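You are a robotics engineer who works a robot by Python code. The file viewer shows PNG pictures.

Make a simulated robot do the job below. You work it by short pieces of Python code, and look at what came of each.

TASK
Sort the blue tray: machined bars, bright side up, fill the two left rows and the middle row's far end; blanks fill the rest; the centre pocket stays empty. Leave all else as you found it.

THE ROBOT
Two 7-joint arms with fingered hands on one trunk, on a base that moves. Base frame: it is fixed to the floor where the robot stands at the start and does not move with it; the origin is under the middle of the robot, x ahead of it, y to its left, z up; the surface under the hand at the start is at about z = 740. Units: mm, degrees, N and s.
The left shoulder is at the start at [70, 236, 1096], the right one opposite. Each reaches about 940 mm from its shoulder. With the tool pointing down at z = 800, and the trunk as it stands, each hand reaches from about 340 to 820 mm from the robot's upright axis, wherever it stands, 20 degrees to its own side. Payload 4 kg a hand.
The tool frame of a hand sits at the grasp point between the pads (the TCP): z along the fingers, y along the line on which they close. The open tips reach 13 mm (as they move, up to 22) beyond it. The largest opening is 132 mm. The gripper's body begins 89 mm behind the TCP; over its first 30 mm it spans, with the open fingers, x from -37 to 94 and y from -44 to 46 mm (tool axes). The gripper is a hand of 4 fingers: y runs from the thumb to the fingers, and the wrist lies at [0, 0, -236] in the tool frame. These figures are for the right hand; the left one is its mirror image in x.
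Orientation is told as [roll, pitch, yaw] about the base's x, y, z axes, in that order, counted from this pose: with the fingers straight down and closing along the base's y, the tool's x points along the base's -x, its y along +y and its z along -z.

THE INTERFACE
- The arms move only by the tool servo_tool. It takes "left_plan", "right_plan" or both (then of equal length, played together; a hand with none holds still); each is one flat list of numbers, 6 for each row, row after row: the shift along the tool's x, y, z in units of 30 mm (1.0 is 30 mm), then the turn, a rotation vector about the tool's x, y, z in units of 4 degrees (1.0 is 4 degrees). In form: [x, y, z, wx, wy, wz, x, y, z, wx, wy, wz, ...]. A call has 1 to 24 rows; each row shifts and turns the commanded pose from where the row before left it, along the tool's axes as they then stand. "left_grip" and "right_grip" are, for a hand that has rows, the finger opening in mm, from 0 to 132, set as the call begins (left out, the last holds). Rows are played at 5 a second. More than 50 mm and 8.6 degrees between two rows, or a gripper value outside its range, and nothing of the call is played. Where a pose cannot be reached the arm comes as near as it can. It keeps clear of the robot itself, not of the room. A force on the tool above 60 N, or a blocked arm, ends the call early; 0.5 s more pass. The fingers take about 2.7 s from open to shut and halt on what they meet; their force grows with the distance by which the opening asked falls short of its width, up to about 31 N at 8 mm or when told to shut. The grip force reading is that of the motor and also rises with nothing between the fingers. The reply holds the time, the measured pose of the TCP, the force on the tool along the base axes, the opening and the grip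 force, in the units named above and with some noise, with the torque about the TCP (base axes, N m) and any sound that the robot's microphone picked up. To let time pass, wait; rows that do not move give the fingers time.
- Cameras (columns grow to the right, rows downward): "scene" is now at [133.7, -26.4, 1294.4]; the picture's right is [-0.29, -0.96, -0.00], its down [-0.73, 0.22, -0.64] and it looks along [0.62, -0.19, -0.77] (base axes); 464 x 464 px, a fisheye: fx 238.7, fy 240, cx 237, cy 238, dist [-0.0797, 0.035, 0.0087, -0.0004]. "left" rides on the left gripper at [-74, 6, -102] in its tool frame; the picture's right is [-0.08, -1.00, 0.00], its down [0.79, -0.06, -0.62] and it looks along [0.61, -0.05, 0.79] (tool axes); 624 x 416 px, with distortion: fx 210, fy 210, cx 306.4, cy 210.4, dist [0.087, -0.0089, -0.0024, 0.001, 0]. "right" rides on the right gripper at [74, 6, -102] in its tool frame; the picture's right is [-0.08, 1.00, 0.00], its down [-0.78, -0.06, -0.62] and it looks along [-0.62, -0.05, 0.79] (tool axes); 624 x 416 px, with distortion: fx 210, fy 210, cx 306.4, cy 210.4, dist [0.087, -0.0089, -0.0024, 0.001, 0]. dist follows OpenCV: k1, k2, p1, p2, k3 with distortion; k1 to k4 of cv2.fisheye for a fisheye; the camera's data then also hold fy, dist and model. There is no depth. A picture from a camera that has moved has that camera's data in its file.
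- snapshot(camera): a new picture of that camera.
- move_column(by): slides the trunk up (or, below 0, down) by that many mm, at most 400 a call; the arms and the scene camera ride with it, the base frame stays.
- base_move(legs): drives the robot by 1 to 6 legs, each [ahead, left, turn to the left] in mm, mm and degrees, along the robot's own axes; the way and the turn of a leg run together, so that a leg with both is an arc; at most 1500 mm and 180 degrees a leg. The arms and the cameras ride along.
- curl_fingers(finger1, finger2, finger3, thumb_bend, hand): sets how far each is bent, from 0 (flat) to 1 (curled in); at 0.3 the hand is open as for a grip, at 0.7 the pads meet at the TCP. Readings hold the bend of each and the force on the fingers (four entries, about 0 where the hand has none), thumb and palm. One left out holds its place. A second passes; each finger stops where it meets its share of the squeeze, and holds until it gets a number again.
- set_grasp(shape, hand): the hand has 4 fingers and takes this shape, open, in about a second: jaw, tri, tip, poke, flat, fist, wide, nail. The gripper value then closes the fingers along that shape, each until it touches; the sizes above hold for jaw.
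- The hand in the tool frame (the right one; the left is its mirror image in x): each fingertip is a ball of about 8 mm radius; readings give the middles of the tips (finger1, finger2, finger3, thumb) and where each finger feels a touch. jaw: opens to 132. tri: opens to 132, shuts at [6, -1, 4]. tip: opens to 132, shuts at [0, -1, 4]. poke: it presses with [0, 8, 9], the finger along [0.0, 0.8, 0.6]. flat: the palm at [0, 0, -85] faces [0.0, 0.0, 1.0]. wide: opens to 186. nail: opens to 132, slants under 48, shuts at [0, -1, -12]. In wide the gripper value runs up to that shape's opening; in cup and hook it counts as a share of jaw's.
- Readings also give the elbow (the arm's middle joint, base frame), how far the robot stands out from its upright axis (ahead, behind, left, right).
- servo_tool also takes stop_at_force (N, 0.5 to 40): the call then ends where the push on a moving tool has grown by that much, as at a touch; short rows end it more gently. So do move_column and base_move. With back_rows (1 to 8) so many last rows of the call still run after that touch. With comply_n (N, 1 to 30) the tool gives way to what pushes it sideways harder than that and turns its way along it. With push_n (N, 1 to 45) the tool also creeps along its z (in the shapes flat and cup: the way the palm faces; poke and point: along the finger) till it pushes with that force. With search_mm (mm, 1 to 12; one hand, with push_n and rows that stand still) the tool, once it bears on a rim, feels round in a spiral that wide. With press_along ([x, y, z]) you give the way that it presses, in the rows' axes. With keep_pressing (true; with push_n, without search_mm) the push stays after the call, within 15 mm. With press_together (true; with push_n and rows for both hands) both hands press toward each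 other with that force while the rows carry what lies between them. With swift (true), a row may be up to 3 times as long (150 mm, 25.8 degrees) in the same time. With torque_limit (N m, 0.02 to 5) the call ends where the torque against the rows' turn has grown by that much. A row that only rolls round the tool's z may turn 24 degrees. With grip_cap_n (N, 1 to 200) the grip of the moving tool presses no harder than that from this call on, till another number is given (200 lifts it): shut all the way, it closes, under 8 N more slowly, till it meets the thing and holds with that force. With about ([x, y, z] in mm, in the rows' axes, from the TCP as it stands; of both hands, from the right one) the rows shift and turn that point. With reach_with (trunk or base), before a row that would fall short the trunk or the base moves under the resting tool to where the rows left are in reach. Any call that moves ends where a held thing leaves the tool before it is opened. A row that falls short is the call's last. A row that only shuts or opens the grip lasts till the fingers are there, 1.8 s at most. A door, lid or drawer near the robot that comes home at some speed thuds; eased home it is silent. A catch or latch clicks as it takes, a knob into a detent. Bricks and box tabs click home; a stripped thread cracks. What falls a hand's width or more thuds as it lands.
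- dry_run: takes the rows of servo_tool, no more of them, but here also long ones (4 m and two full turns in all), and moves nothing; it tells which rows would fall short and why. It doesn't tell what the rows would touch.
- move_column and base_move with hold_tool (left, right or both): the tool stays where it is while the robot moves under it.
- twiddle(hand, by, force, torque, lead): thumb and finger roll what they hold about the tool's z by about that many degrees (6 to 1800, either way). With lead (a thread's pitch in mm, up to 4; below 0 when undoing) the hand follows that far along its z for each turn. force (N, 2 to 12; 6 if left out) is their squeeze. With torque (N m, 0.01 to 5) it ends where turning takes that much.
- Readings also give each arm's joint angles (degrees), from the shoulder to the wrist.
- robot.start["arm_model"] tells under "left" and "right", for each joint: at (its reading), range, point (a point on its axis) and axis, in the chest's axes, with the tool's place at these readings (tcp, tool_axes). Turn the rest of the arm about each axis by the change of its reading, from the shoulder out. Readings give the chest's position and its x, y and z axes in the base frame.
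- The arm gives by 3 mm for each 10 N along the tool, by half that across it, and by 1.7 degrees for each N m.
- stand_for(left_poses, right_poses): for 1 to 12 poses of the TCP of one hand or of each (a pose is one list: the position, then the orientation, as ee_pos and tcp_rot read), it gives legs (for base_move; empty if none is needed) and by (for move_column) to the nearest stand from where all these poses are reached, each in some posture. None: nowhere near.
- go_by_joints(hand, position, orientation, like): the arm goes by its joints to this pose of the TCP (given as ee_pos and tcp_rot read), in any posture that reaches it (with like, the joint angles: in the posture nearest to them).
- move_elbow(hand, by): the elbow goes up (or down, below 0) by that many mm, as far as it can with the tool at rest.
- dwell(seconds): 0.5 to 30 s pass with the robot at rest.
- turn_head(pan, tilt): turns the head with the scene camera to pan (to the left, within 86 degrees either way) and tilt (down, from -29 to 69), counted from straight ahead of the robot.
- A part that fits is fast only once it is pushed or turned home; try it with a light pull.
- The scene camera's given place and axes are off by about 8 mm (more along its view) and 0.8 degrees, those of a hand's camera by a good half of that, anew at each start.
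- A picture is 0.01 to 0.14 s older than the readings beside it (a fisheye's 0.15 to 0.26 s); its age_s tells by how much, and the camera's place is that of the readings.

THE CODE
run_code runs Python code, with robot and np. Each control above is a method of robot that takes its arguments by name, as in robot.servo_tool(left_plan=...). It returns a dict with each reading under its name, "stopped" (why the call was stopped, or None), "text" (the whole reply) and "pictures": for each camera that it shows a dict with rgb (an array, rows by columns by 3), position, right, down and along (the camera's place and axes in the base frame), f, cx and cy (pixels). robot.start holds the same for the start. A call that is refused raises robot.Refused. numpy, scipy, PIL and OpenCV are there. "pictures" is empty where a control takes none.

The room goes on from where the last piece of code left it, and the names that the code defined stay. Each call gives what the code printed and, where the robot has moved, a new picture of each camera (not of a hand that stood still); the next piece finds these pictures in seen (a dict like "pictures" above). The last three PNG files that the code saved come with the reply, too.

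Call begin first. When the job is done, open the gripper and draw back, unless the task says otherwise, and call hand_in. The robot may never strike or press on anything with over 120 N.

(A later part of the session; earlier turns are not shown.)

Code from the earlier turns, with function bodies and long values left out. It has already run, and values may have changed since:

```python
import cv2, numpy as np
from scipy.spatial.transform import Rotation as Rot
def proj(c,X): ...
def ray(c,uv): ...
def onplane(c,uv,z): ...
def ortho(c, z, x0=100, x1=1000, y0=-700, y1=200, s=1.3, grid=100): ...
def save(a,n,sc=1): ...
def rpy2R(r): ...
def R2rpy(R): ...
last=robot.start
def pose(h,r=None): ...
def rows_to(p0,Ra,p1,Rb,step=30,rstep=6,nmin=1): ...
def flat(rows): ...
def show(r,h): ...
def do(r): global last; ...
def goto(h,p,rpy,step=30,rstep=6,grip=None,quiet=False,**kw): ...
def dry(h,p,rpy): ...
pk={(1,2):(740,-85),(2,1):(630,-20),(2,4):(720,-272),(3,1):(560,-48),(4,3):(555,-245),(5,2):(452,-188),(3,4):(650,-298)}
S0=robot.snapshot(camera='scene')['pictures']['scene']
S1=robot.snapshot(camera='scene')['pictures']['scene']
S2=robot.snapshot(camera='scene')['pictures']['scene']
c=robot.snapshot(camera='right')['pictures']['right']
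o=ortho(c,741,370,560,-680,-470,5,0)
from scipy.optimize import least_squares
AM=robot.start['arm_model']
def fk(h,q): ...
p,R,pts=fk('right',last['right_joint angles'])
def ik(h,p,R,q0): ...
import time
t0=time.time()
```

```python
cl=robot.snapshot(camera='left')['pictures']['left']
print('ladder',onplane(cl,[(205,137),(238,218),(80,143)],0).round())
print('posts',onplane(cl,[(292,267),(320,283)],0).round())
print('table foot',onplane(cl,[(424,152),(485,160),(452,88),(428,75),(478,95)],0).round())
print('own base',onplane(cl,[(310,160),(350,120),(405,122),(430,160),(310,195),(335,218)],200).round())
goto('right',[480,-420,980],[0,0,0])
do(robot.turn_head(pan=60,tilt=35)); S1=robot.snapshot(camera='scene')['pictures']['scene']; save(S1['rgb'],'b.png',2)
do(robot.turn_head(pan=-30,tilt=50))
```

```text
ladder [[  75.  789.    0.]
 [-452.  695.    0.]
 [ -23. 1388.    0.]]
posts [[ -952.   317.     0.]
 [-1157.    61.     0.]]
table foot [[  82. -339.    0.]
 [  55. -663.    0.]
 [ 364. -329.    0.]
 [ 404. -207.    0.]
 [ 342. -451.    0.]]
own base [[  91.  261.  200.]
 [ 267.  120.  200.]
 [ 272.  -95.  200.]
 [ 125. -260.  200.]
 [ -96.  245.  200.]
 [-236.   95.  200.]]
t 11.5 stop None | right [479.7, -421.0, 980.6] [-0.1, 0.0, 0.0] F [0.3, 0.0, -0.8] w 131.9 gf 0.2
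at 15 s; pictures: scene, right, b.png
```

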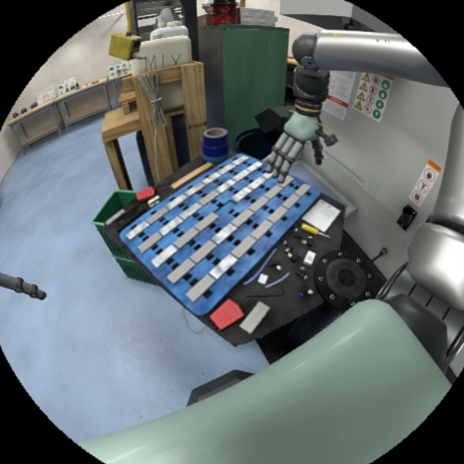

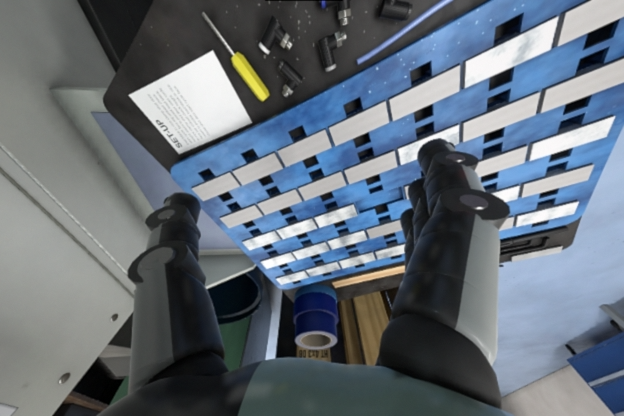

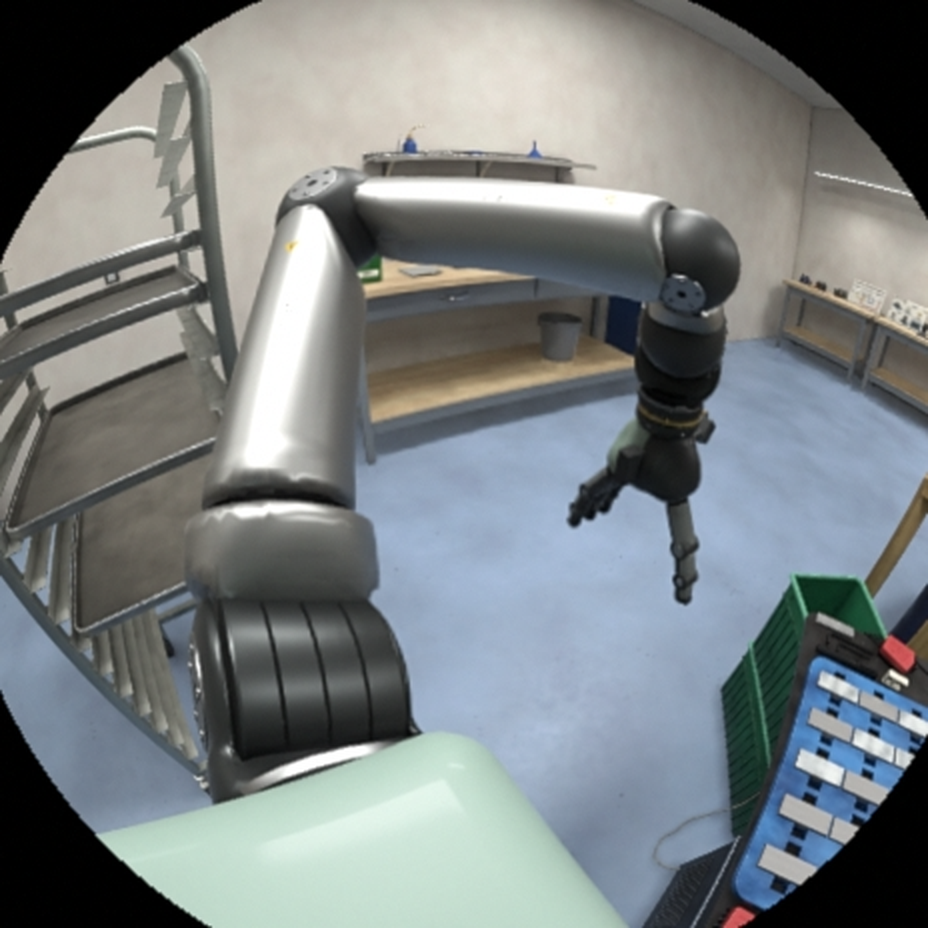

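```python
r=do(robot.base_move(legs=[[90,160,0]])); print(r['stopped'],r['robot x, y, heading'],r['chest position'],r['stands out']); show(r,'right')
r=do(robot.move_column(by=40)); print(r['stopped'],r['chest position']); show(r,'right')
ch=np.array(last['chest position'])
q,e,m=ik('right',np.array([600,-200,930])-ch,rpy2R([0,0,-68.8]),np.array([110,40,-120,90,-70,20,110.])); print(q.round(),e,m)
qa=np.array(last['right_joint angles'])
for s in np.linspace(0,1,9):
    p,R,pts=fk('right',qa+(q-qa)*s); print((p+ch).round(),(pts[3]+ch).round(),R[:,2].round(2))
```

```text
None [89.2, 163.8, 0.1] [92.3, 161.1, 1095.4] [534.0, 288.0, 572.0, 546.0]
t 17.5 stop None | right [569.4, -258.1, 979.8] [0.0, 0.1, 0.0] F [0.0, 0.0, 0.6] w 131.9 gf 0.0
None [92.6, 162.3, 1134.5]
t 18.7 stop None | right [571.0, -258.7, 1019.3] [0.0, 0.1, 0.0] F [-0.1, -0.1, 0.3] w 131.9 gf 0.1
[ 134.   51. -134.  103.  -77.   24.  113.] 0.0039744378637632215 7.200460514300147
[ 567. -256. 1023.] [ 272. -299. 1375.] [ 0.01 -0.   -1.  ]
[ 520. -346. 1021.] [ 189. -350. 1343.] [ 0.11  0.09 -0.99]
[ 486. -373.  974.] [ 140. -389. 1279.] [ 0.18  0.24 -0.95]
[ 484. -344.  915.] [ 134. -412. 1206.] [ 0.2   0.41 -0.89]
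[ 508. -278.  872.] [ 169. -420. 1149.] [ 0.15  0.53 -0.83]
[ 536. -206.  856.] [ 229. -413. 1127.] [ 0.05  0.57 -0.82]
[ 559. -156.  860.] [ 292. -394. 1146.] [-0.04  0.49 -0.87]
[ 580. -152.  881.] [ 336. -365. 1203.] [-0.06  0.29 -0.95]
[ 600. -200.  930.] [ 344. -328. 1284.] [ 0.  0. -1.]
at 19 s; pictures: scene, right, left
```

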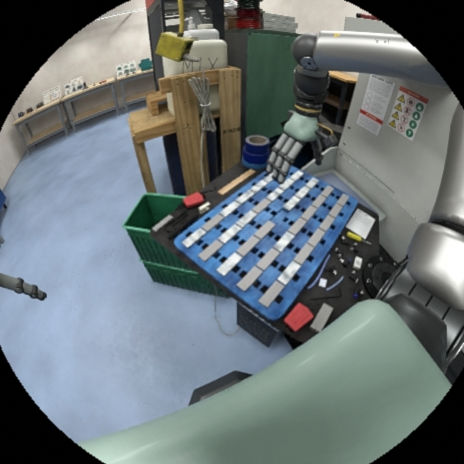

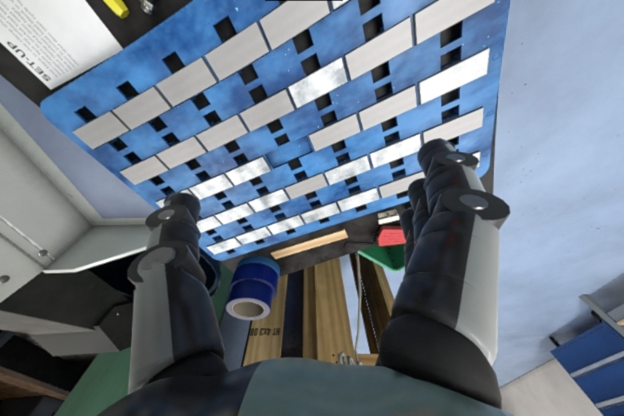

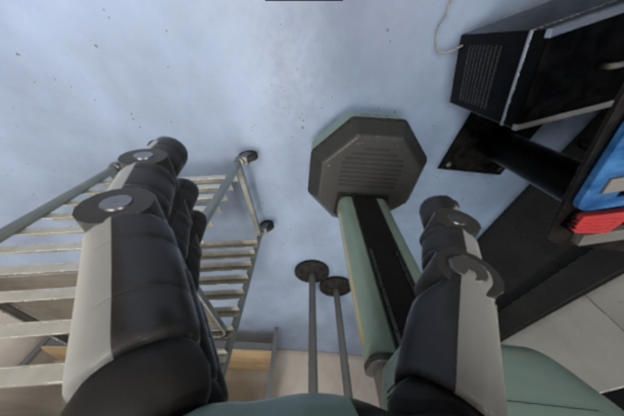

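```python
try:
    r=do(robot.go_by_joints(hand='right',position=[600,-200,940],orientation=[0,0,-68.8],like=[float(x) for x in q]))
    show(r,'right'); print(r['right_joint angles'],r['right_elbow'],r['chest position'])
except robot.Refused as e: print(e)
```

```text
t 25.0 stop None | right [599.9, -198.8, 939.6] [0.0, 0.1, -68.8] F [-0.6, -0.3, 0.2] w 131.9 gf 0.1
[138.8, 49.1, -139.4, 103.9, -73.9, 26.5, 114.0] [338.6, -324.6, 1302.1] [92.5, 162.6, 1135.9]
at 25 s; pictures: scene, right
```

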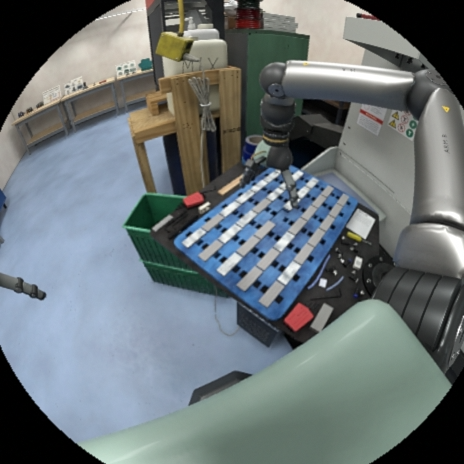

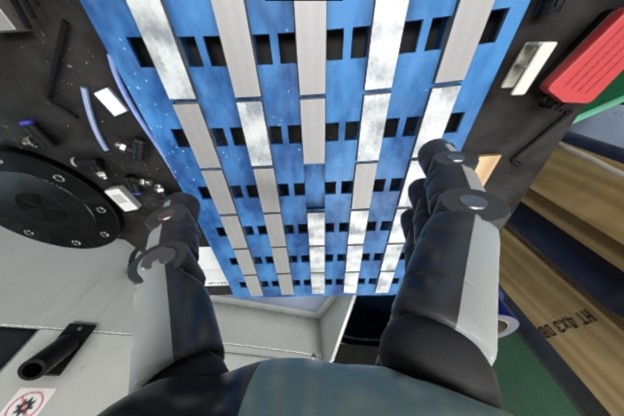

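```python
V=[]
def snap(h='right',keep=True):
    r=robot.snapshot(camera=h); c=r['pictures'][h]
    if h+'_ee_pos' in r: do(r)
    c['tcp']=pose(h)[0]; c['R']=pose(h)[1]; c['tips']=np.array(last[h+'_fingertips'])
    if keep: V.append(c)
    return c
snap()
goto('right',[655,-310,860],[0,0,-68.8]); robot.dwell(seconds=0.5); snap()
goto('right',[660,-325,800],[0,0,-68.8]); robot.dwell(seconds=0.5); c=snap()
print(last['right_joint angles'])
save(V[1]['rgb'],'a.png',2); save(c['rgb'],'b.png',2)
print(c['position'],c['tcp'])
```

```text
t 26.5 stop None | right [656.1, -312.9, 859.6] [-0.1, 0.2, -68.7] F [1.2, -0.3, 0.2] w 131.9 gf 0.0
t 28.0 stop None | right [660.3, -323.1, 800.7] [0.2, -0.2, -68.8] F [0.7, 0.4, -0.2] w 131.9 gf 0.1
[111.5, 53.0, -131.8, 75.3, -69.1, 18.1, 89.8]
[ 637.8 -251.6  902. ] [ 660.3 -323.1  800.7]
at 28 s; pictures: scene, right, a.png, b.png
```

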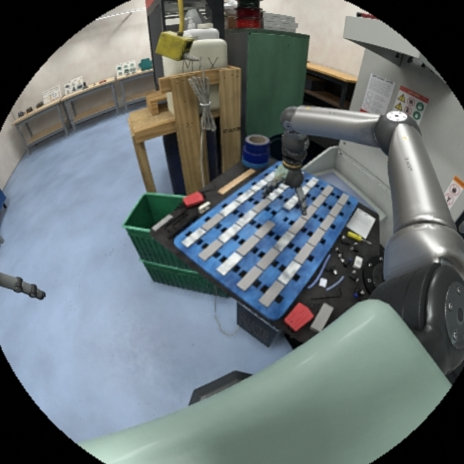

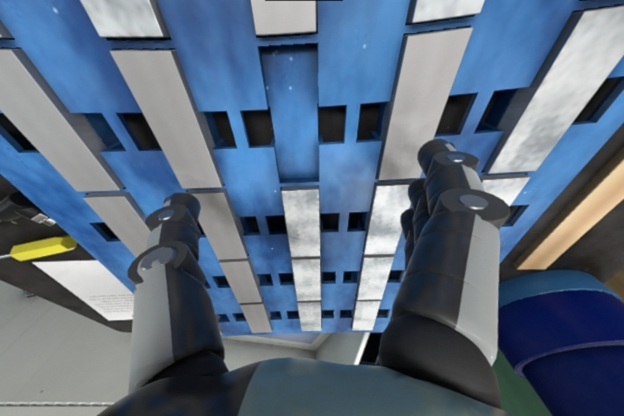

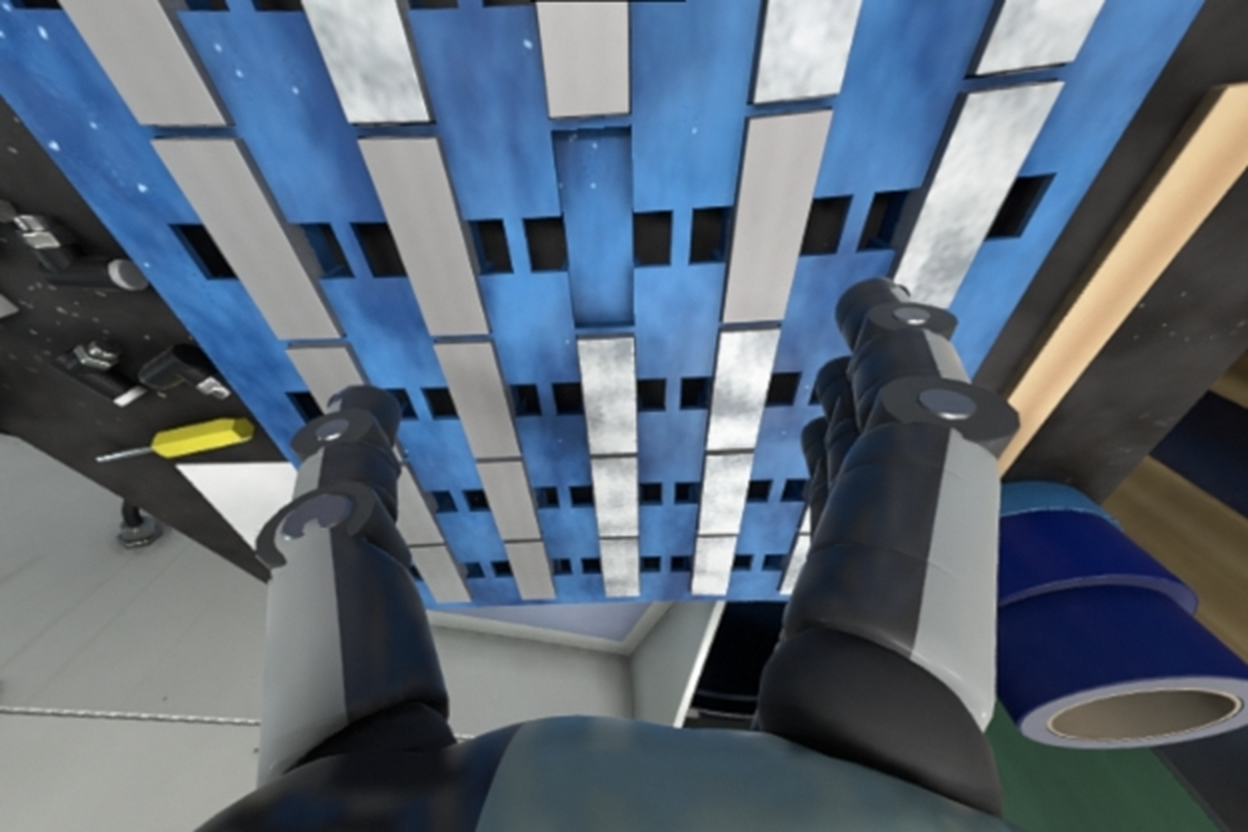

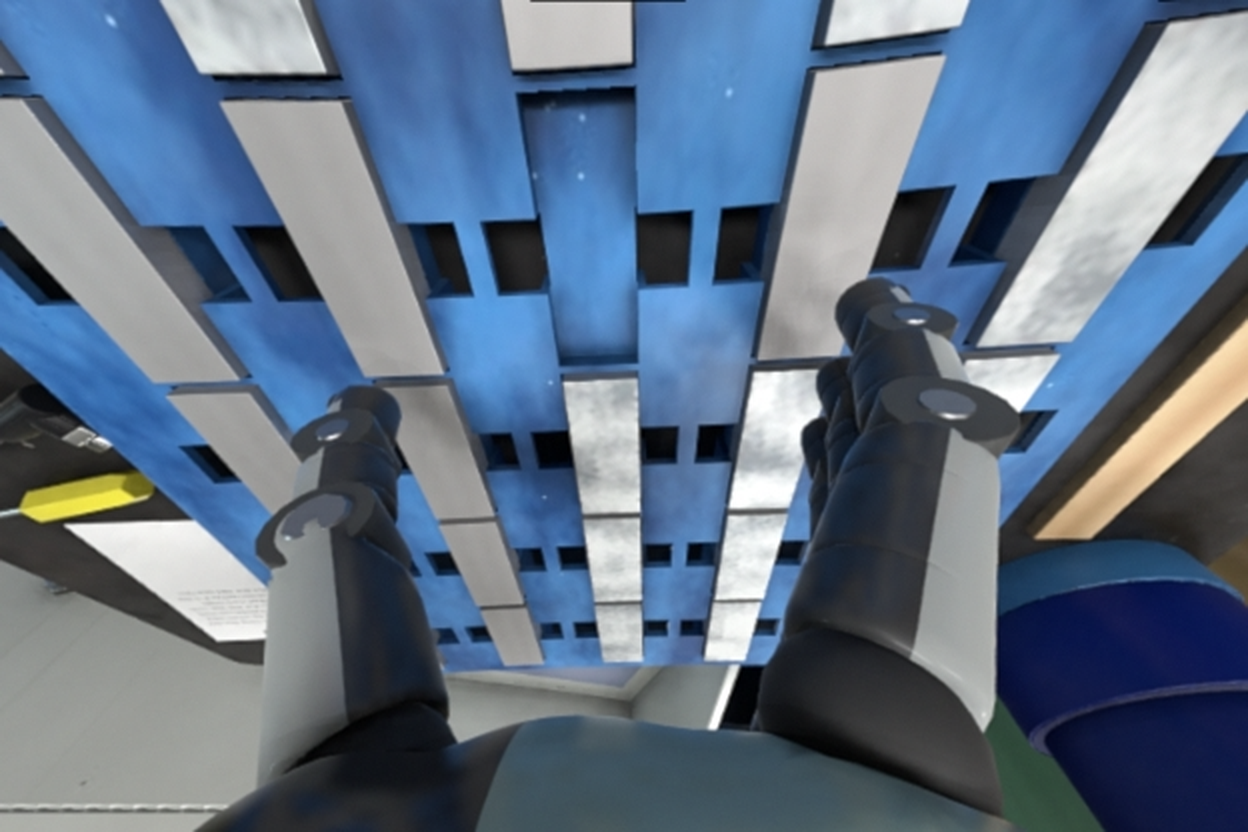

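```python
A=[]
for i in range(6):
    r=robot.snapshot(camera='right')
    if 'right_ee_pos' in r: A.append(r['right_ee_pos']+r['right_tcp_rot'])
print(np.array(A)); print(r.keys())
for p,o in [([660,-300,815],[0,0,-25]),([640,-280,815],[0,0,-105]),([560,-270,810],[0,0,-68.8]),([470,-215,810],[0,0,-68.8]),([560,-150,830],[0,0,-20]),([570,-75,810],[0,0,-68.8]),([640,-45,810],[0,0,-68.8]),([745,-110,810],[0,0,-68.8]),([700,-150,830],[0,0,-100]),([725,-295,810],[0,0,-68.8])]:
    t=dry('right',p,o)
    if 'every row' not in t: print('skip',p,o,t[:200]); continue
    goto('right',p,o,quiet=True); do(robot.dwell(seconds=0.6)); c=snap(); print(c['tcp'],R2rpy(c['R']).round(1),last['right_joint angles'],last['chest position'])
```

```text
[]
dict_keys(['stopped', 'text', 'taken', 'pictures'])
[ 657.9 -300.5  815.6] [ -0.    0.2 -25.3] [112.7, 52.2, -131.0, 78.3, -70.3, 17.9, 49.5] [93.9, 161.0, 1137.1]
[ 640.7 -280.7  813.5] [-1.000e-01 -2.000e-01 -1.046e+02] [108.5, 56.7, -119.8, 84.5, -76.8, 11.1, 131.0] [92.3, 161.9, 1134.0]
[ 559.  -269.7  811.5] [  0.4  -0.1 -68.9] [113.2, 68.9, -121.5, 105.0, -78.2, 5.1, 103.3] [92.9, 161.4, 1135.2]
[ 472.2 -214.1  811.1] [  0.    0.1 -68.9] [113.6, 76.3, -119.8, 127.3, -81.2, 0.3, 118.6] [92.9, 160.6, 1140.0]
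[ 559.3 -150.5  828.7] [ -0.2  -0.2 -20.2] [113.8, 55.9, -121.0, 115.1, -74.7, 7.0, 76.7] [92.6, 163.1, 1141.7]
[569.5 -73.7 810.7] [ -0.3   0.3 -68.4] [107.1, 45.4, -115.7, 113.2, -73.1, 6.0, 134.4] [92.5, 161.1, 1140.6]
[640.3 -46.5 811.3] [  0.   -0.1 -69. ] [105.7, 34.8, -115.9, 96.8, -71.9, 10.6, 129.7] [93.0, 162.5, 1136.4]
[ 745.  -109.   809.6] [  0.   -0.1 -68.9] [102.7, 26.5, -121.4, 64.7, -71.1, 20.8, 107.5] [93.7, 162.4, 1140.2]
[ 700.  -150.   828.2] [  0.2  -0.1 -99.9] [107.3, 38.2, -119.9, 79.5, -73.3, 16.4, 140.1] [94.6, 162.5, 1136.8]
[ 724.8 -295.4  810.7] [  0.1   0.  -68.8] [105.7, 39.3, -132.6, 57.6, -67.7, 27.3, 88.1] [94.8, 161.6, 1142.5]
at 53 s; pictures: scene, right
```

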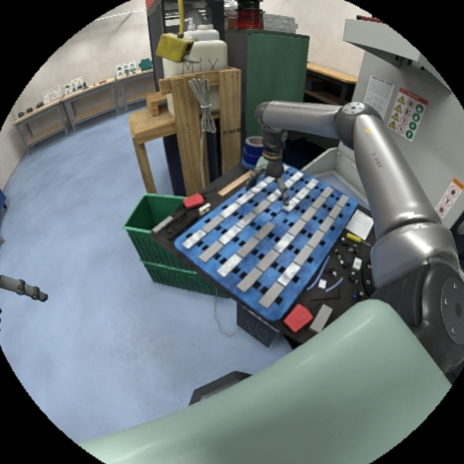

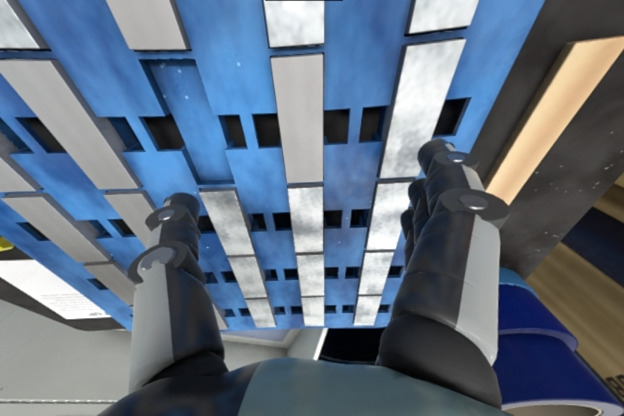

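```python
A=[];B=[]
for i in range(8):
    r=do(robot.dwell(seconds=0.5)); A.append(r['right_ee_pos']+r['right_tcp_rot'])
    c=robot.snapshot(camera='right')['pictures']['right']; B.append(np.r_[c['position'],c['along']])
np.set_printoptions(suppress=True,linewidth=160)
print(np.array(A)); print(np.array(B))
# tray frame: u along rows (near->far), v across (toward left rows)
T=dict(x=650.,y=-298.,a=-68.8)
def t2b(u,v,z,T=T):
    a=np.radians(T['a']); u=np.asarray(u,float);v=np.asarray(v,float)
    return np.stack([T['x']+u*np.cos(a)-v*np.sin(a),T['y']+u*np.sin(a)+v*np.cos(a),z+0*u],-1)
def torth(c,z,u0,u1,v0,v1,s=4):
    us=u0+(np.arange(int((u1-u0)*s))+.5)/s; vs=v1-(np.arange(int((v1-v0)*s))+.5)/s
    U,Vv=np.meshgrid(us,vs); uv=proj(c,t2b(U,Vv,z)).astype(np.float32)
    return cv2.remap(c['rgb'],uv[...,0],uv[...,1],cv2.INTER_CUBIC)
def tgrid(o,u0,u1,v0,v1,s,g=20):
    for u in range(int(np.ceil(u0/g)*g),int(u1),g):
        cv2.putText(o,str(u),(int((u-u0)*s)-10,12),0,0.4,(255,255,0),1)
        for v in range(int(np.ceil(v0/g)*g),int(v1),g):
            cv2.drawMarker(o,(int((u-u0)*s),int((v1-v)*s)),(255,0,0),cv2.MARKER_CROSS,5,1)
    for v in range(int(np.ceil(v0/g)*g),int(v1),g): cv2.putText(o,str(v),(0,int((v1-v)*s)+4),0,0.4,(255,255,0),1)
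    return o
box=(-70,70,-60,60)
ims=[tgrid(torth(V[i],752,*box,5),*box,5) for i in (2,3,4,12)]
save(np.vstack([np.hstack(ims[:2]),np.hstack(ims[2:])]),'a.png')
```

```text
[[ 724.8 -295.3  810.7    0.1    0.   -68.8]
 [ 724.8 -295.3  810.7    0.1    0.   -68.8]
 [ 724.8 -295.3  810.7    0.1    0.   -68.8]
 [ 724.8 -295.3  810.7    0.1    0.   -68.8]
 [ 724.8 -295.3  810.7    0.1    0.   -68.8]
 [ 724.8 -295.4  810.7    0.1    0.   -68.8]
 [ 724.8 -295.3  810.7    0.1    0.   -68.8]
 [ 724.8 -295.4  810.7    0.1    0.   -68.8]]
[[ 703.3    -224.1     911.5       0.1785   -0.5891   -0.7881]
 [ 703.3    -224.1     911.5       0.1785   -0.5891   -0.7881]
 [ 703.3    -224.1     911.5       0.1784   -0.5891   -0.7881]
 [ 703.3    -224.1     911.5       0.1784   -0.5891   -0.7881]
 [ 703.3    -224.1     911.5       0.1784   -0.5891   -0.7881]
 [ 703.3    -224.1     911.5       0.1784   -0.5891   -0.7881]
 [ 703.3    -224.1     911.5       0.1785   -0.5891   -0.7881]
 [ 703.3    -224.1     911.5       0.1784   -0.5891   -0.7881]]
at 57 s; pictures: scene, a.png
```

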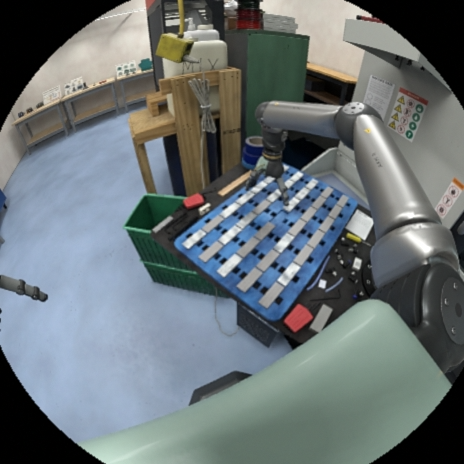

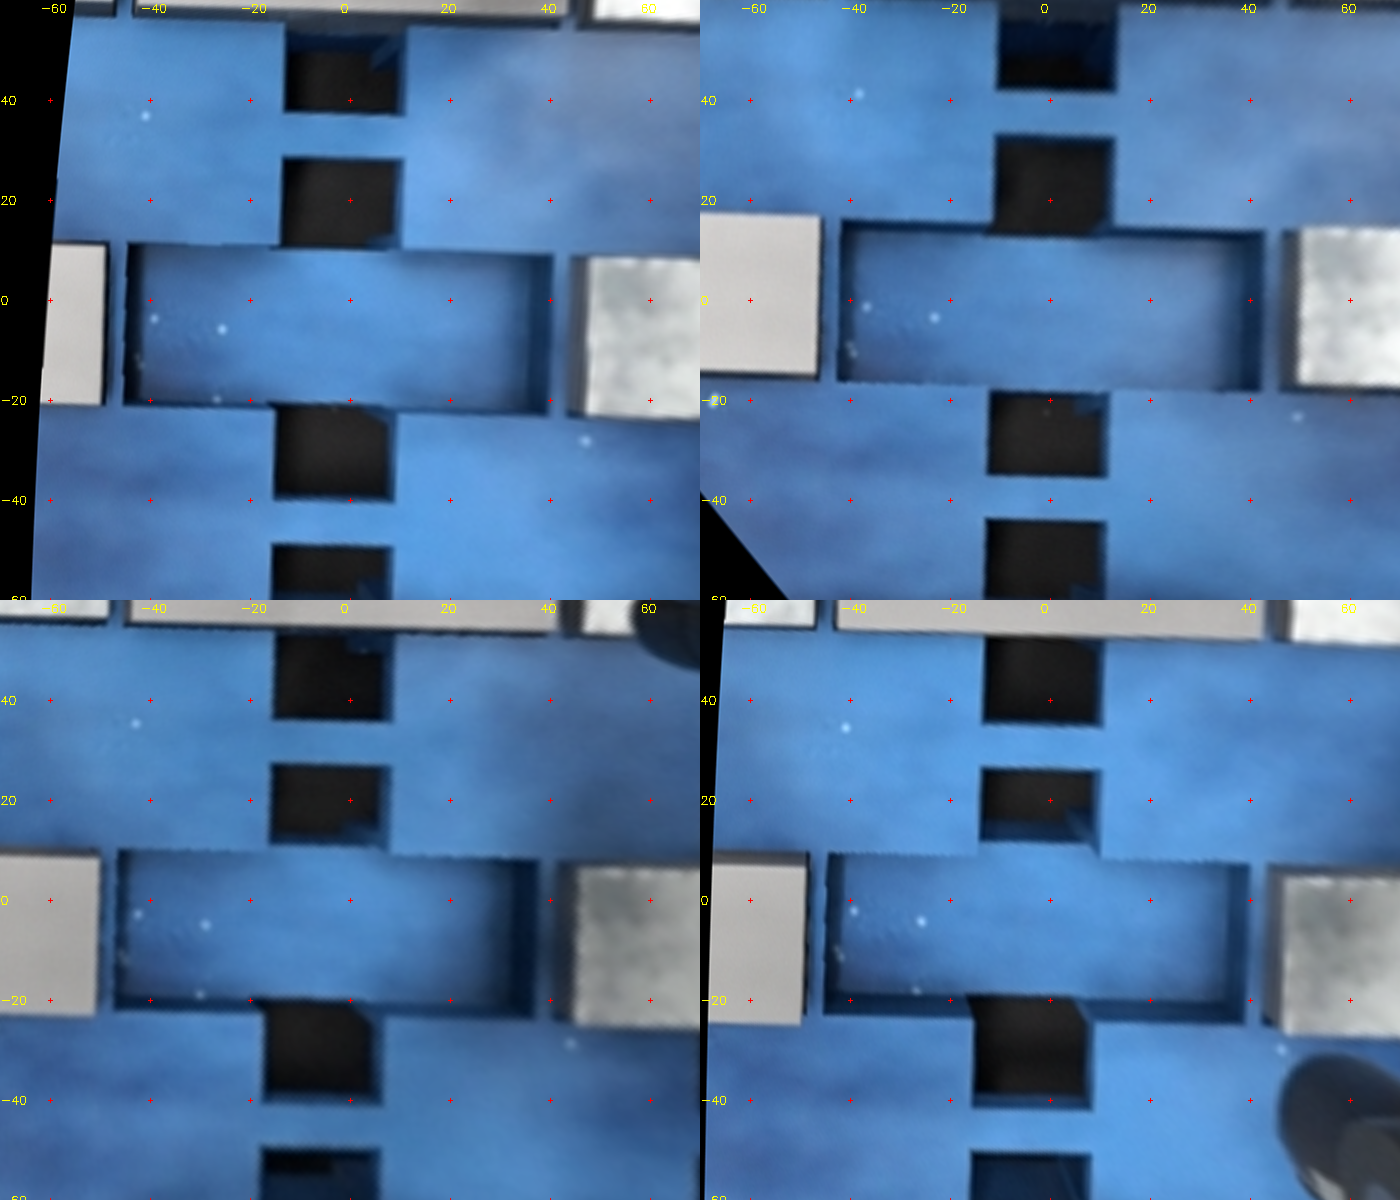

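```python
from scipy.ndimage import map_coordinates, gaussian_filter
# camera pose <-> tool
def camR(c): return np.stack([c['right'],c['down'],c['along']],1)
for c in V[:3]: print(c['R'].T@(c['position']-c['tcp']), (c['R'].T@camR(c)).T.round(3).tolist())
def adj(c,m,e=np.zeros(6)):
    # m: mount error in camera frame; e: pose error of the tool in base frame (about TCP)
    Rc=camR(c); U_,_,Vt=np.linalg.svd(Rc); Rc=U_@Vt
    p=c['position']+Rc@m[:3]; Rc=Rc@Rot.from_rotvec(m[3:],degrees=True).as_matrix()
    Re=Rot.from_rotvec(e[3:],degrees=True).as_matrix()
    p=c['tcp']+e[:3]+Re@(p-c['tcp']); Rc=Re@Rc
    d=dict(c); d['position']=p; d['right'],d['down'],d['along']=Rc.T; return d
# G: x,y,a,z,pu,pv,hw,vo
G=np.array([*t2b(-2,-5,0)[:2],-70.,752,89,78,12,34.5])
def g2b(G,u,v,dz=0.):
    return t2b(u,v,G[3]+dz,dict(x=G[0],y=G[1],a=G[2]))
E=[]  # i,j,side,type,param
for i in range(-3,4):
  for j in range(-2,3):
    for sd in (-1,1):
        for t in (-.6,-.2,.2,.6): E.append((i,j,sd,0,t))
        for t in (3,6,9):
            E.append((i,j,sd,1,t));E.append((i,j,sd,-1,t))
E=np.array(E,float)
def epts(G,E):
    i,j,sd,ty,t=E.T
    u=i*G[4]+np.where(ty==0,t*12,ty*G[6]); v=j*G[5]+sd*np.where(ty==0,G[7],G[7]-t)
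    nu=np.where(ty==0,0,ty); nv=np.where(ty==0,sd,0)
    return u,v,nu,nv
def handmask_jaw():
    m=np.zeros((416,624),np.uint8)
    cv2.fillPoly(m,[np.array([(110,416),(122,260),(140,205),(170,186),(206,192),(212,270),(235,350),(372,350),(394,260),(396,205),(412,135),(450,130),(485,160),(515,195),(505,360),(530,416)])],1); return m
HM=handmask_jaw()
def measure(c,G,rng,mask=HM,maxd=260):
    u,v,nu,nv=epts(G,E); X=g2b(G,u,v); p=proj(c,X)
    ok=(p[:,0]>8)&(p[:,0]<616)&(p[:,1]>8)&(p[:,1]<408)&(np.linalg.norm(X-c['position'],axis=1)<maxd)
    idx=np.where(ok)[0]; idx=idx[mask[p[idx,1].astype(int),p[idx,0].astype(int)]==0]
    s=np.arange(-rng-1.5,rng+1.51,0.1)
    P_=proj(c,g2b(G,u[idx,None]+nu[idx,None]*s,v[idx,None]+nv[idx,None]*s))
    im=c['rgb'].astype(float)
    b=map_coordinates(im[...,2],[P_[...,1],P_[...,0]],order=3,mode='nearest'); rr=map_coordinates(im[...,0],[P_[...,1],P_[...,0]],order=1,mode='nearest')
    g=np.gradient(gaussian_filter(b,(0,3)),axis=1); g[:,:15]=0; g[:,-15:]=0
    k=g.argmax(1); ar=np.arange(len(idx))
    good=(k>15)&(k<len(s)-16)&(b[ar,np.minimum(k+14,len(s)-1)]-b[ar,np.maximum(k-14,0)]>45)&(b[ar,np.minimum(k+14,len(s)-1)]-rr[ar,np.minimum(k+14,len(s)-1)]>50)
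    return idx[good],P_[ar,k][good]
def eres(c,G,idx,rays_cam):
    d=rays_cam@camR(c).T; X=c['position']+d*((G[3]-c['position'][2])/d[:,2])[:,None]
    a=np.radians(G[2]); dx=X[:,0]-G[0];dy=X[:,1]-G[1]
    U=dx*np.cos(a)+dy*np.sin(a); W=-dx*np.sin(a)+dy*np.cos(a)
    u,v,nu,nv=epts(G,E[idx]); return ((U-u)*nu+(W-v)*nv)*170/np.linalg.norm(X-c['position'],axis=1)
def camrays(c,px):
    d=dict(c); d['right'],d['down'],d['along']=np.eye(3); return ray(d,px)
M=np.zeros(6); EE=np.zeros((len(V),6))
def bundle(V,G,M,EE,rng,maxd):
    ms=[]
    for c,e in zip(V,EE):
        idx,px=measure(adj(c,M,e),G,rng,maxd=maxd); ms.append((idx,camrays(c,px) if len(idx) else np.zeros((0,3))))
    def f(x):
        G=x[:8];M=x[8:14];EE=x[14:].reshape(-1,6)
        r=np.concatenate([eres(adj(c,M,e),G,*m) for c,e,m in zip(V,EE,ms)])
        r=np.sign(r)*np.sqrt(2*np.log1p((r/0.4)**2/2))*0.7
        return np.r_[r,M/[3,3,3,.4,.4,.4],(EE/[.8,.8,.8,.15,.15,.15]).ravel()]
    s=least_squares(f,np.r_[G,M,EE.ravel()],max_nfev=12)
    x=s.x; G=x[:8];M=x[8:14];EE=x[14:].reshape(-1,6)
    print([len(m[0]) for m in ms],[round(float(np.median(np.abs(eres(adj(c,M,e),G,*m)))),2) for c,e,m in zip(V,EE,ms) if len(m[0])])
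    return G,M,EE,s
t0=time.time()
for rng,md in ((7,230),(4,300),(2,320)):
    G,M,EE,s=bundle(V,G,M,EE,rng,md); print(G.round(2),M.round(2),time.time()-t0)
print(EE.round(2)); print(np.sqrt(np.diag(np.linalg.inv(s.jac.T@s.jac)))[:14].round(2))
```

```text
[  74.55761846    5.6818002  -102.27002824] [[-0.078, 0.997, 0.001], [-0.784, -0.061, -0.617], [-0.615, -0.049, 0.787]]
[  76.1498745     5.54916971 -100.64463885] [[-0.078, 0.997, -0.001], [-0.784, -0.062, -0.618], [-0.616, -0.047, 0.786]]
[  74.44364593    5.23335373 -101.54282638] [[-0.077, 0.997, 0.001], [-0.785, -0.06, -0.616], [-0.615, -0.048, 0.787]]
[0, 40, 117, 112, 105, 103, 68, 47, 34, 34, 56, 85, 98] [0.11, 0.08, 0.06, 0.07, 0.07, 0.08, 0.08, 0.11, 0.14, 0.06, 0.07, 0.06]
[ 646.58 -292.96  -70.23  756.33   86.19   75.17   11.8    33.33] [ 3.87 -2.9  -2.11 -0.34 -0.01 -0.08] 6.055657386779785
[46, 163, 189, 223, 220, 181, 143, 207, 190, 185, 141, 188, 189] [0.03, 0.08, 0.1, 0.07, 0.06, 0.1, 0.07, 0.07, 0.09, 0.1, 0.1, 0.07, 0.08]
[ 646.55 -292.9   -70.27  756.79   85.91   74.9    11.72   33.17] [ 3.86 -2.73 -1.9  -0.31 -0.   -0.04] 11.34301495552063
[136, 210, 189, 245, 246, 183, 152, 236, 198, 191, 144, 223, 193] [0.05, 0.09, 0.1, 0.08, 0.06, 0.1, 0.08, 0.07, 0.09, 0.09, 0.09, 0.07, 0.09]
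[ 646.55 -292.89  -70.27  756.78   85.92   74.91   11.72   33.17] [ 3.86 -2.74 -1.91 -0.31  0.   -0.05] 14.381872415542603
[[ 1.09 -0.54 -0.16 -0.09 -0.14  0.01]
 [ 0.04 -0.31  0.73  0.04 -0.02 -0.01]
 [ 0.17 -0.02 -0.36 -0.    0.03 -0.02]
 [-0.67  0.23 -0.09  0.01  0.02 -0.08]
 [-0.28  0.21  0.57 -0.06  0.   -0.05]
 [ 0.63  0.83  0.   -0.03 -0.01  0.03]
 [ 0.14  0.07 -1.44  0.    0.05 -0.02]
 [-0.29 -0.46  0.98 -0.01 -0.03  0.07]
 [-1.    0.59 -0.2   0.03 -0.01  0.01]
 [-0.05  0.19 -0.57  0.05  0.03 -0.02]
 [ 0.43 -0.73 -0.07  0.    0.01  0.07]
 [-0.57 -0.16  0.11 -0.02  0.06  0.01]
 [ 0.35  0.11  0.51  0.04  0.05  0.01]]
[0.6  0.6  0.11 3.02 0.16 0.14 0.03 0.07 0.64 1.91 2.4  0.05 0.08 0.09]
at 57 s; pictures: none, as the robot has not moved
```

```python
T.update(x=G[0],y=G[1],a=G[2])
VA=[adj(c,M,e) for c,e in zip(V,EE)]
def rc2uv(r,cn): return (cn-4)*G[4],(3-r)*G[5]
def totray(X):
    X=np.asarray(X,float);a=np.radians(G[2]); dx=X[...,0]-G[0];dy=X[...,1]-G[1]
    return np.stack([dx*np.cos(a)+dy*np.sin(a),-dx*np.sin(a)+dy*np.cos(a),X[...,2]],-1)
def rect_meas(c,uc,vc,L,W,z,ch,sign,rng=3,mask=HM,thr=30,ang=0):
    # returns list of (edge id, pixel); sign=-1: inside brighter
    pts=[(0,L/2,t*W/2,1,0) for t in (-.6,-.3,0,.3,.6)]+[(1,-L/2,t*W/2,-1,0) for t in (-.6,-.3,0,.3,.6)]
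    pts+=[(2,t*L/2,W/2,0,1) for t in (-.85,-.7,-.55,-.4,.4,.55,.7,.85)]+[(3,t*L/2,-W/2,0,-1) for t in (-.85,-.7,-.55,-.4,.4,.55,.7,.85)]
    pts=np.array(pts); s=np.arange(-rng-1.5,rng+1.51,0.1)
    a=pts[:,1:2]+pts[:,3:4]*s; b_=pts[:,2:3]+pts[:,4:5]*s; ca,sa=np.cos(np.radians(ang)),np.sin(np.radians(ang))
    X=t2b(uc+a*ca-b_*sa,vc+a*sa+b_*ca,z); P_=proj(c,X)
    p=P_[:,len(s)//2]
    ok=(p[:,0]>8)&(p[:,0]<616)&(p[:,1]>6)&(p[:,1]<408)&(np.linalg.norm(X[:,0]-c['position'],axis=1)<260)
    idx=np.where(ok)[0]; idx=idx[mask[p[idx,1].astype(int),p[idx,0].astype(int)]==0]
    if len(idx)==0: return np.zeros(0,int),np.zeros((0,2))
    P_=P_[idx]; b=sign*map_coordinates(c['rgb'][...,ch].astype(float),[P_[...,1],P_[...,0]],order=3,mode='nearest')
    g=np.gradient(gaussian_filter(b,(0,3)),axis=1); g[:,:15]=0; g[:,-15:]=0
    k=g.argmax(1); ar=np.arange(len(idx))
    good=(k>15)&(k<len(s)-16)&(b[ar,np.minimum(k+14,len(s)-1)]-b[ar,np.maximum(k-14,0)]>thr)
    return pts[idx[good],0].astype(int),P_[ar,k][good]
def fit_rect(views,r,cn,z0,L0=80,W0=30,ch=0,sign=-1,fixz=False,rng=3,masks=None):
    uc,vc=rc2uv(r,cn); x=np.array([0,0,0,L0,W0,z0],float)
    for it in range(2):
        ms=[(c,)+rect_meas(c,uc+x[0],vc+x[1],x[3],x[4],x[5],ch,sign,rng if it==0 else 1.5,mask=c.get('mask',HM),ang=x[2]) for c in views]; ms=[(c,e,ray(c,p)) for c,e,p in ms if len(e)]
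        if not ms: return None
        def f(x):
            o=[]
            for c,e,d in ms:
                X=totray(c['position']+d*((x[5]-c['position'][2])/d[:,2])[:,None]); a=np.radians(x[2])
                du=X[:,0]-uc-x[0];dv=X[:,1]-vc-x[1]; U=du*np.cos(a)+dv*np.sin(a);W=-du*np.sin(a)+dv*np.cos(a)
                o.append(np.choose(e,[U-x[3]/2,-U-x[3]/2,W-x[4]/2,-W-x[4]/2]))
            return np.r_[np.concatenate(o),(x[5]-z0)*(30 if fixz else 0.01),(x[3]-L0)*.01,(x[4]-W0)*.01]
        s=least_squares(f,x,loss='soft_l1',f_scale=0.2); x=s.x
    return x,len(ms),np.median(np.abs(s.fun))
print('pocket',fit_rect(VA,3,4,G[3],82,31,2,1,True))
for k in [(1,1),(1,2),(1,3),(2,1),(2,2),(2,3),(2,4),(2,5),(3,1),(3,2),(3,3),(3,5),(4,2),(4,3),(4,4),(5,1),(5,2),(5,3)]:
    o=fit_rect(VA,*k,G[3]+5); print(k,o[0].round(2),o[1],round(o[2],2))
```

```text
pocket (array([ -0.06414379,  -0.04443722,  -0.10094719,  82.53700582,  31.73424489, 756.78311806]), 6, np.float64(0.09856256744221525))
(1, 1) [ -0.29   0.37  -0.1   80.88  29.92 761.21] 3 0.02
(1, 2) [ -0.34   0.01   0.25  80.88  29.71 761.32] 5 0.07
(1, 3) [ -0.28  -0.27   0.04  80.92  29.85 761.17] 6 0.08
(2, 1) [ -0.28   0.02   0.06  80.77  29.79 761.17] 5 0.09
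(2, 2) [  0.03  -0.31  -0.18  80.89  29.93 761.19] 7 0.1
(2, 3) [  0.28   0.33   0.31  80.97  29.93 761.15] 11 0.1
(2, 4) [ -0.25   0.04   0.06  81.04  29.83 761.  ] 8 0.09
(2, 5) [  0.09  -0.29  -0.21  81.14  29.88 761.11] 4 0.08
(3, 1) [ -0.29  -0.26   0.3   80.7   29.94 761.21] 4 0.09
(3, 2) [  0.28   0.3    0.08  81.07  29.96 761.19] 7 0.1
(3, 3) [ -0.02  -0.01  -0.11  80.96  29.9  761.11] 12 0.09
(3, 5) [  0.39   0.29   0.03  81.21  30.04 761.06] 6 0.1
(4, 2) [ -0.29   0.03   0.26  80.85  29.86 761.23] 6 0.09
(4, 3) [ -0.28  -0.25   0.08  81.02  29.92 761.06] 8 0.08
(4, 4) [ -0.33   0.31  -0.18  80.99  30.09 761.13] 7 0.1
(5, 1) [ -0.3    0.23  -0.01  80.75  30.22 761.3 ] 2 0.02
(5, 2) [  0.01  -0.19  -0.13  80.89  29.99 761.18] 5 0.08
(5, 3) [  0.43   0.3    0.28  81.25  30.01 760.98] 5 0.08
at 57 s; pictures: none, as the robot has not moved
```

```python
goto('right',t2b(0,0,830),[0,0,G[2]])
r=do(robot.set_grasp(shape='tip',hand='right')); print(r['right_fingertips'],r['right_gripper_width'],r['right_bend'])
def hold(n=2,h='right',**kw):
    return do(robot.servo_tool(**{h+'_plan':[0.]*6*n},**kw))
for w in (60,44,38,34,30,24):
    r=hold(1,right_grip=w); r=do(robot.dwell(seconds=0.6)); print(w,r['right_gripper_width'],r['right_fingertips'],r['right_bend'])
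r=hold(1,right_grip=35); r=do(robot.dwell(seconds=0.6)); print(r['right_gripper_width'],r['right_fingertips'])
c=snap(keep=False); save(c['rgb'],'a.png',2)
```

```text
t 57.9 stop None | right [647.3, -292.3, 828.3] [0.1, 0.2, -70.1] F [-0.5, -0.7, 0.0] w 131.9 gf 0.0
[[22.8, 101.4, -10.3], [0.5, 73.8, 5.6], [-23.5, 101.9, -11.8], [-0.7, -75.5, 4.2]] 132.0 [0.03, 0.3, 0.03, 0.28]
60 60.4 [[24.2, 100.3, -10.2], [0.1, 37.1, 5.6], [-23.1, 97.5, -7.6], [-0.1, -39.9, 4.3]] [0.02, 0.52, 0.05, 0.52]
44 43.9 [[23.2, 101.3, -12.2], [0.6, 30.0, 5.1], [-23.4, 101.1, -11.3], [0.5, -31.2, 2.4]] [0.01, 0.57, 0.01, 0.57]
38 37.5 [[22.3, 103.1, -11.8], [-0.5, 26.7, 5.0], [-23.0, 100.2, -10.7], [0.3, -29.3, 3.8]] [0.01, 0.59, 0.03, 0.59]
34 35.0 [[23.1, 98.4, -9.6], [-0.9, 24.9, 5.4], [-23.5, 97.2, -7.9], [0.1, -27.7, 2.6]] [0.04, 0.6, 0.05, 0.59]
30 28.7 [[23.6, 99.3, -8.9], [0.1, 22.8, 5.1], [-23.3, 103.6, -12.0], [0.6, -23.2, 3.7]] [0.03, 0.61, 0.01, 0.62]
24 23.6 [[22.7, 102.5, -11.8], [0.8, 19.3, 5.5], [-22.9, 97.3, -7.5], [0.1, -21.0, 4.3]] [0.02, 0.63, 0.06, 0.63]
34.6 [[22.7, 102.5, -11.8], [0.4, 25.0, 4.9], [-22.7, 97.8, -8.0], [0.1, -26.6, 3.7]]
at 71 s; pictures: scene, right, a.png
```

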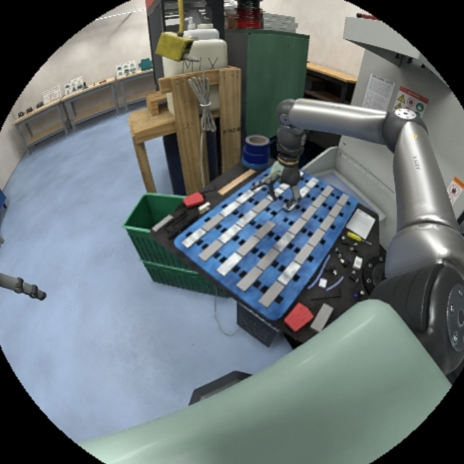

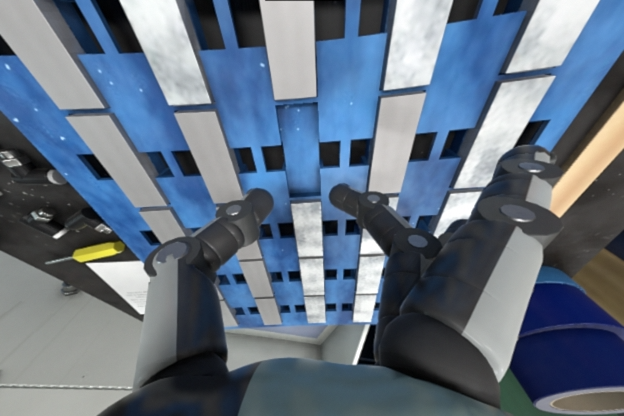

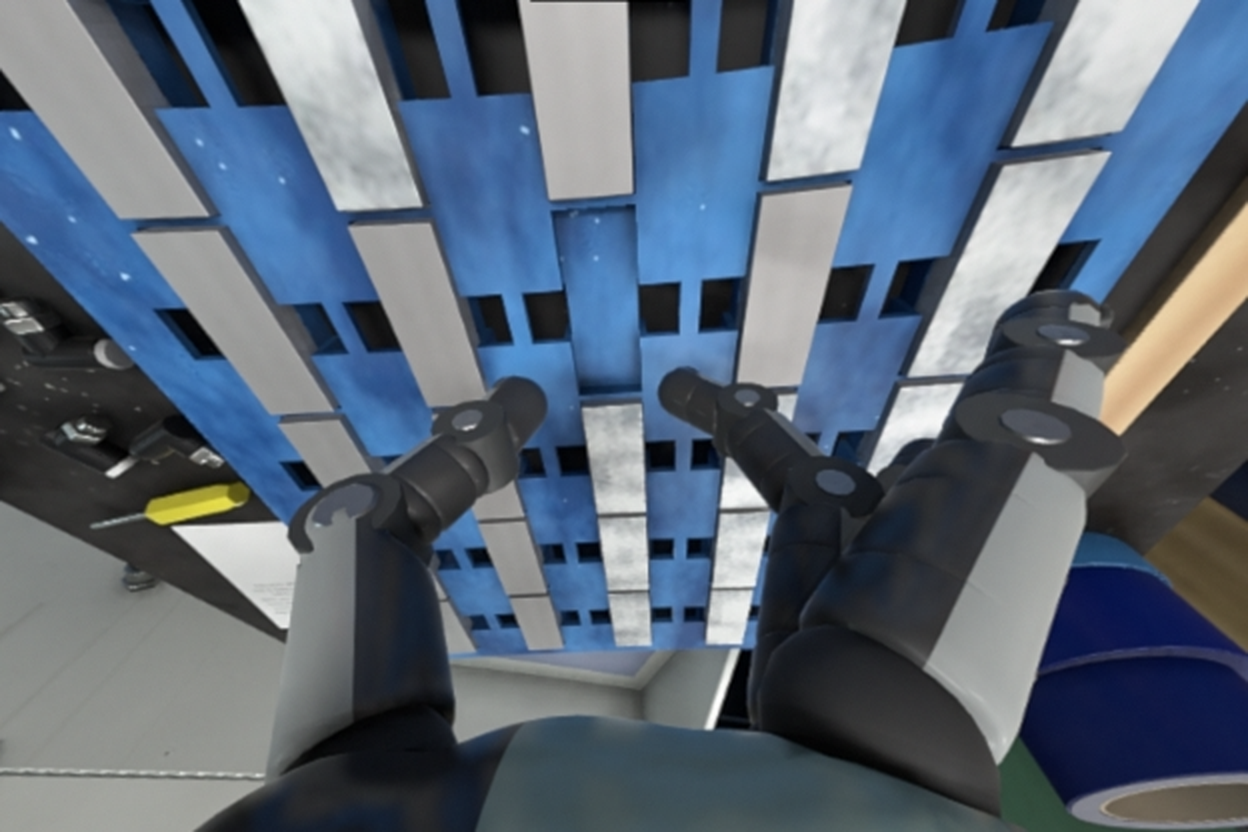

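```python
def toolcam(c):
    d=adj(c,M); R=c['R']; o=dict(d); o['position']=R.T@(d['position']-c['tcp'])
    for k in ('right','down','along'): o[k]=R.T@d[k]
    return o
def sideview(tc,x,y0=-80,y1=80,z0=-70,z1=25,s=7):
    ys=y0+(np.arange(int((y1-y0)*s))+.5)/s; zs=z0+(np.arange(int((z1-z0)*s))+.5)/s
    Y,Z=np.meshgrid(ys,zs); uv=proj(tc,np.stack([x+0*Y,Y,Z],-1)).astype(np.float32)
    im=(255*(tc['rgb']/255.)**0.6).astype(np.uint8)
    o=cv2.remap(im,uv[...,0],uv[...,1],cv2.INTER_CUBIC)
    for y in range(y0,y1,10):
        cv2.putText(o,str(y),(int((y-y0)*s)-8,12),0,0.4,(255,255,0),1)
        for z in range(z0,z1,10): cv2.drawMarker(o,(int((y-y0)*s),int((z-z0)*s)),(255,0,0),cv2.MARKER_CROSS,5,1)
    for z in range(z0,z1,10): cv2.putText(o,str(z),(0,int((z-z0)*s)+4),0,0.4,(255,255,0),1)
    return o
tc=toolcam(c); print(tc['position']); ctip=c
save(sideview(tc,0),'a.png')
for p in [(373,198),(417,241),(233,209),(170,253)]:
    d=ray(tc,p)[0]; print(p,[(tc['position']+d*(x-tc['position'][0])/d[0]).round(1) for x in (9,11)])
r=do(robot.set_grasp(shape='nail',hand='right'))
for w in (60,48,42,30,35):
    r=hold(1,right_grip=w); r=do(robot.dwell(seconds=0.6)); print(w,r['right_gripper_width'],r['right_fingertips'],r['right_bend'])
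c=snap(keep=False); save(sideview(toolcam(c),0),'b.png')
```

```text
[  77.20108436   10.16156877 -101.5691142 ]
(373, 198) [array([ 9. , 40.8, -7.7]), array([ 11. ,  39.9, -10.5])]
(417, 241) [array([  9. ,  50.5, -39.9]), array([ 11. ,  49.3, -41.7])]
(233, 209) [array([  9. , -35.6,  -9.7]), array([ 11. , -34.3, -12.4])]
(170, 253) [array([  9. , -54.7, -39.1]), array([ 11. , -52.8, -40.9])]
60 60.1 [[22.9, 100.9, -10.1], [-0.4, 37.4, -3.2], [-22.7, 101.9, -12.0], [0.8, -40.4, -3.1]] [0.02, 0.53, 0.02, 0.42]
48 48.7 [[22.4, 102.8, -11.8], [0.0, 32.0, -11.5], [-23.1, 101.2, -11.3], [-0.9, -32.1, -11.8]] [0.01, 0.59, 0.02, 0.42]
42 41.1 [[22.5, 102.3, -11.5], [-0.4, 29.1, -11.9], [-23.1, 101.8, -12.2], [-0.1, -29.7, -11.7]] [0.02, 0.61, 0.01, 0.43]
30 29.7 [[23.1, 102.0, -11.9], [0.1, 23.0, -11.0], [-23.3, 97.0, -6.7], [0.3, -24.7, -12.7]] [0.01, 0.66, 0.06, 0.5]
35 33.8 [[23.1, 102.0, -11.9], [-0.1, 25.7, -10.5], [-23.5, 94.9, -5.6], [-0.5, -26.2, -13.1]] [0.01, 0.64, 0.08, 0.47]
at 81 s; pictures: scene, a.png, b.png
```

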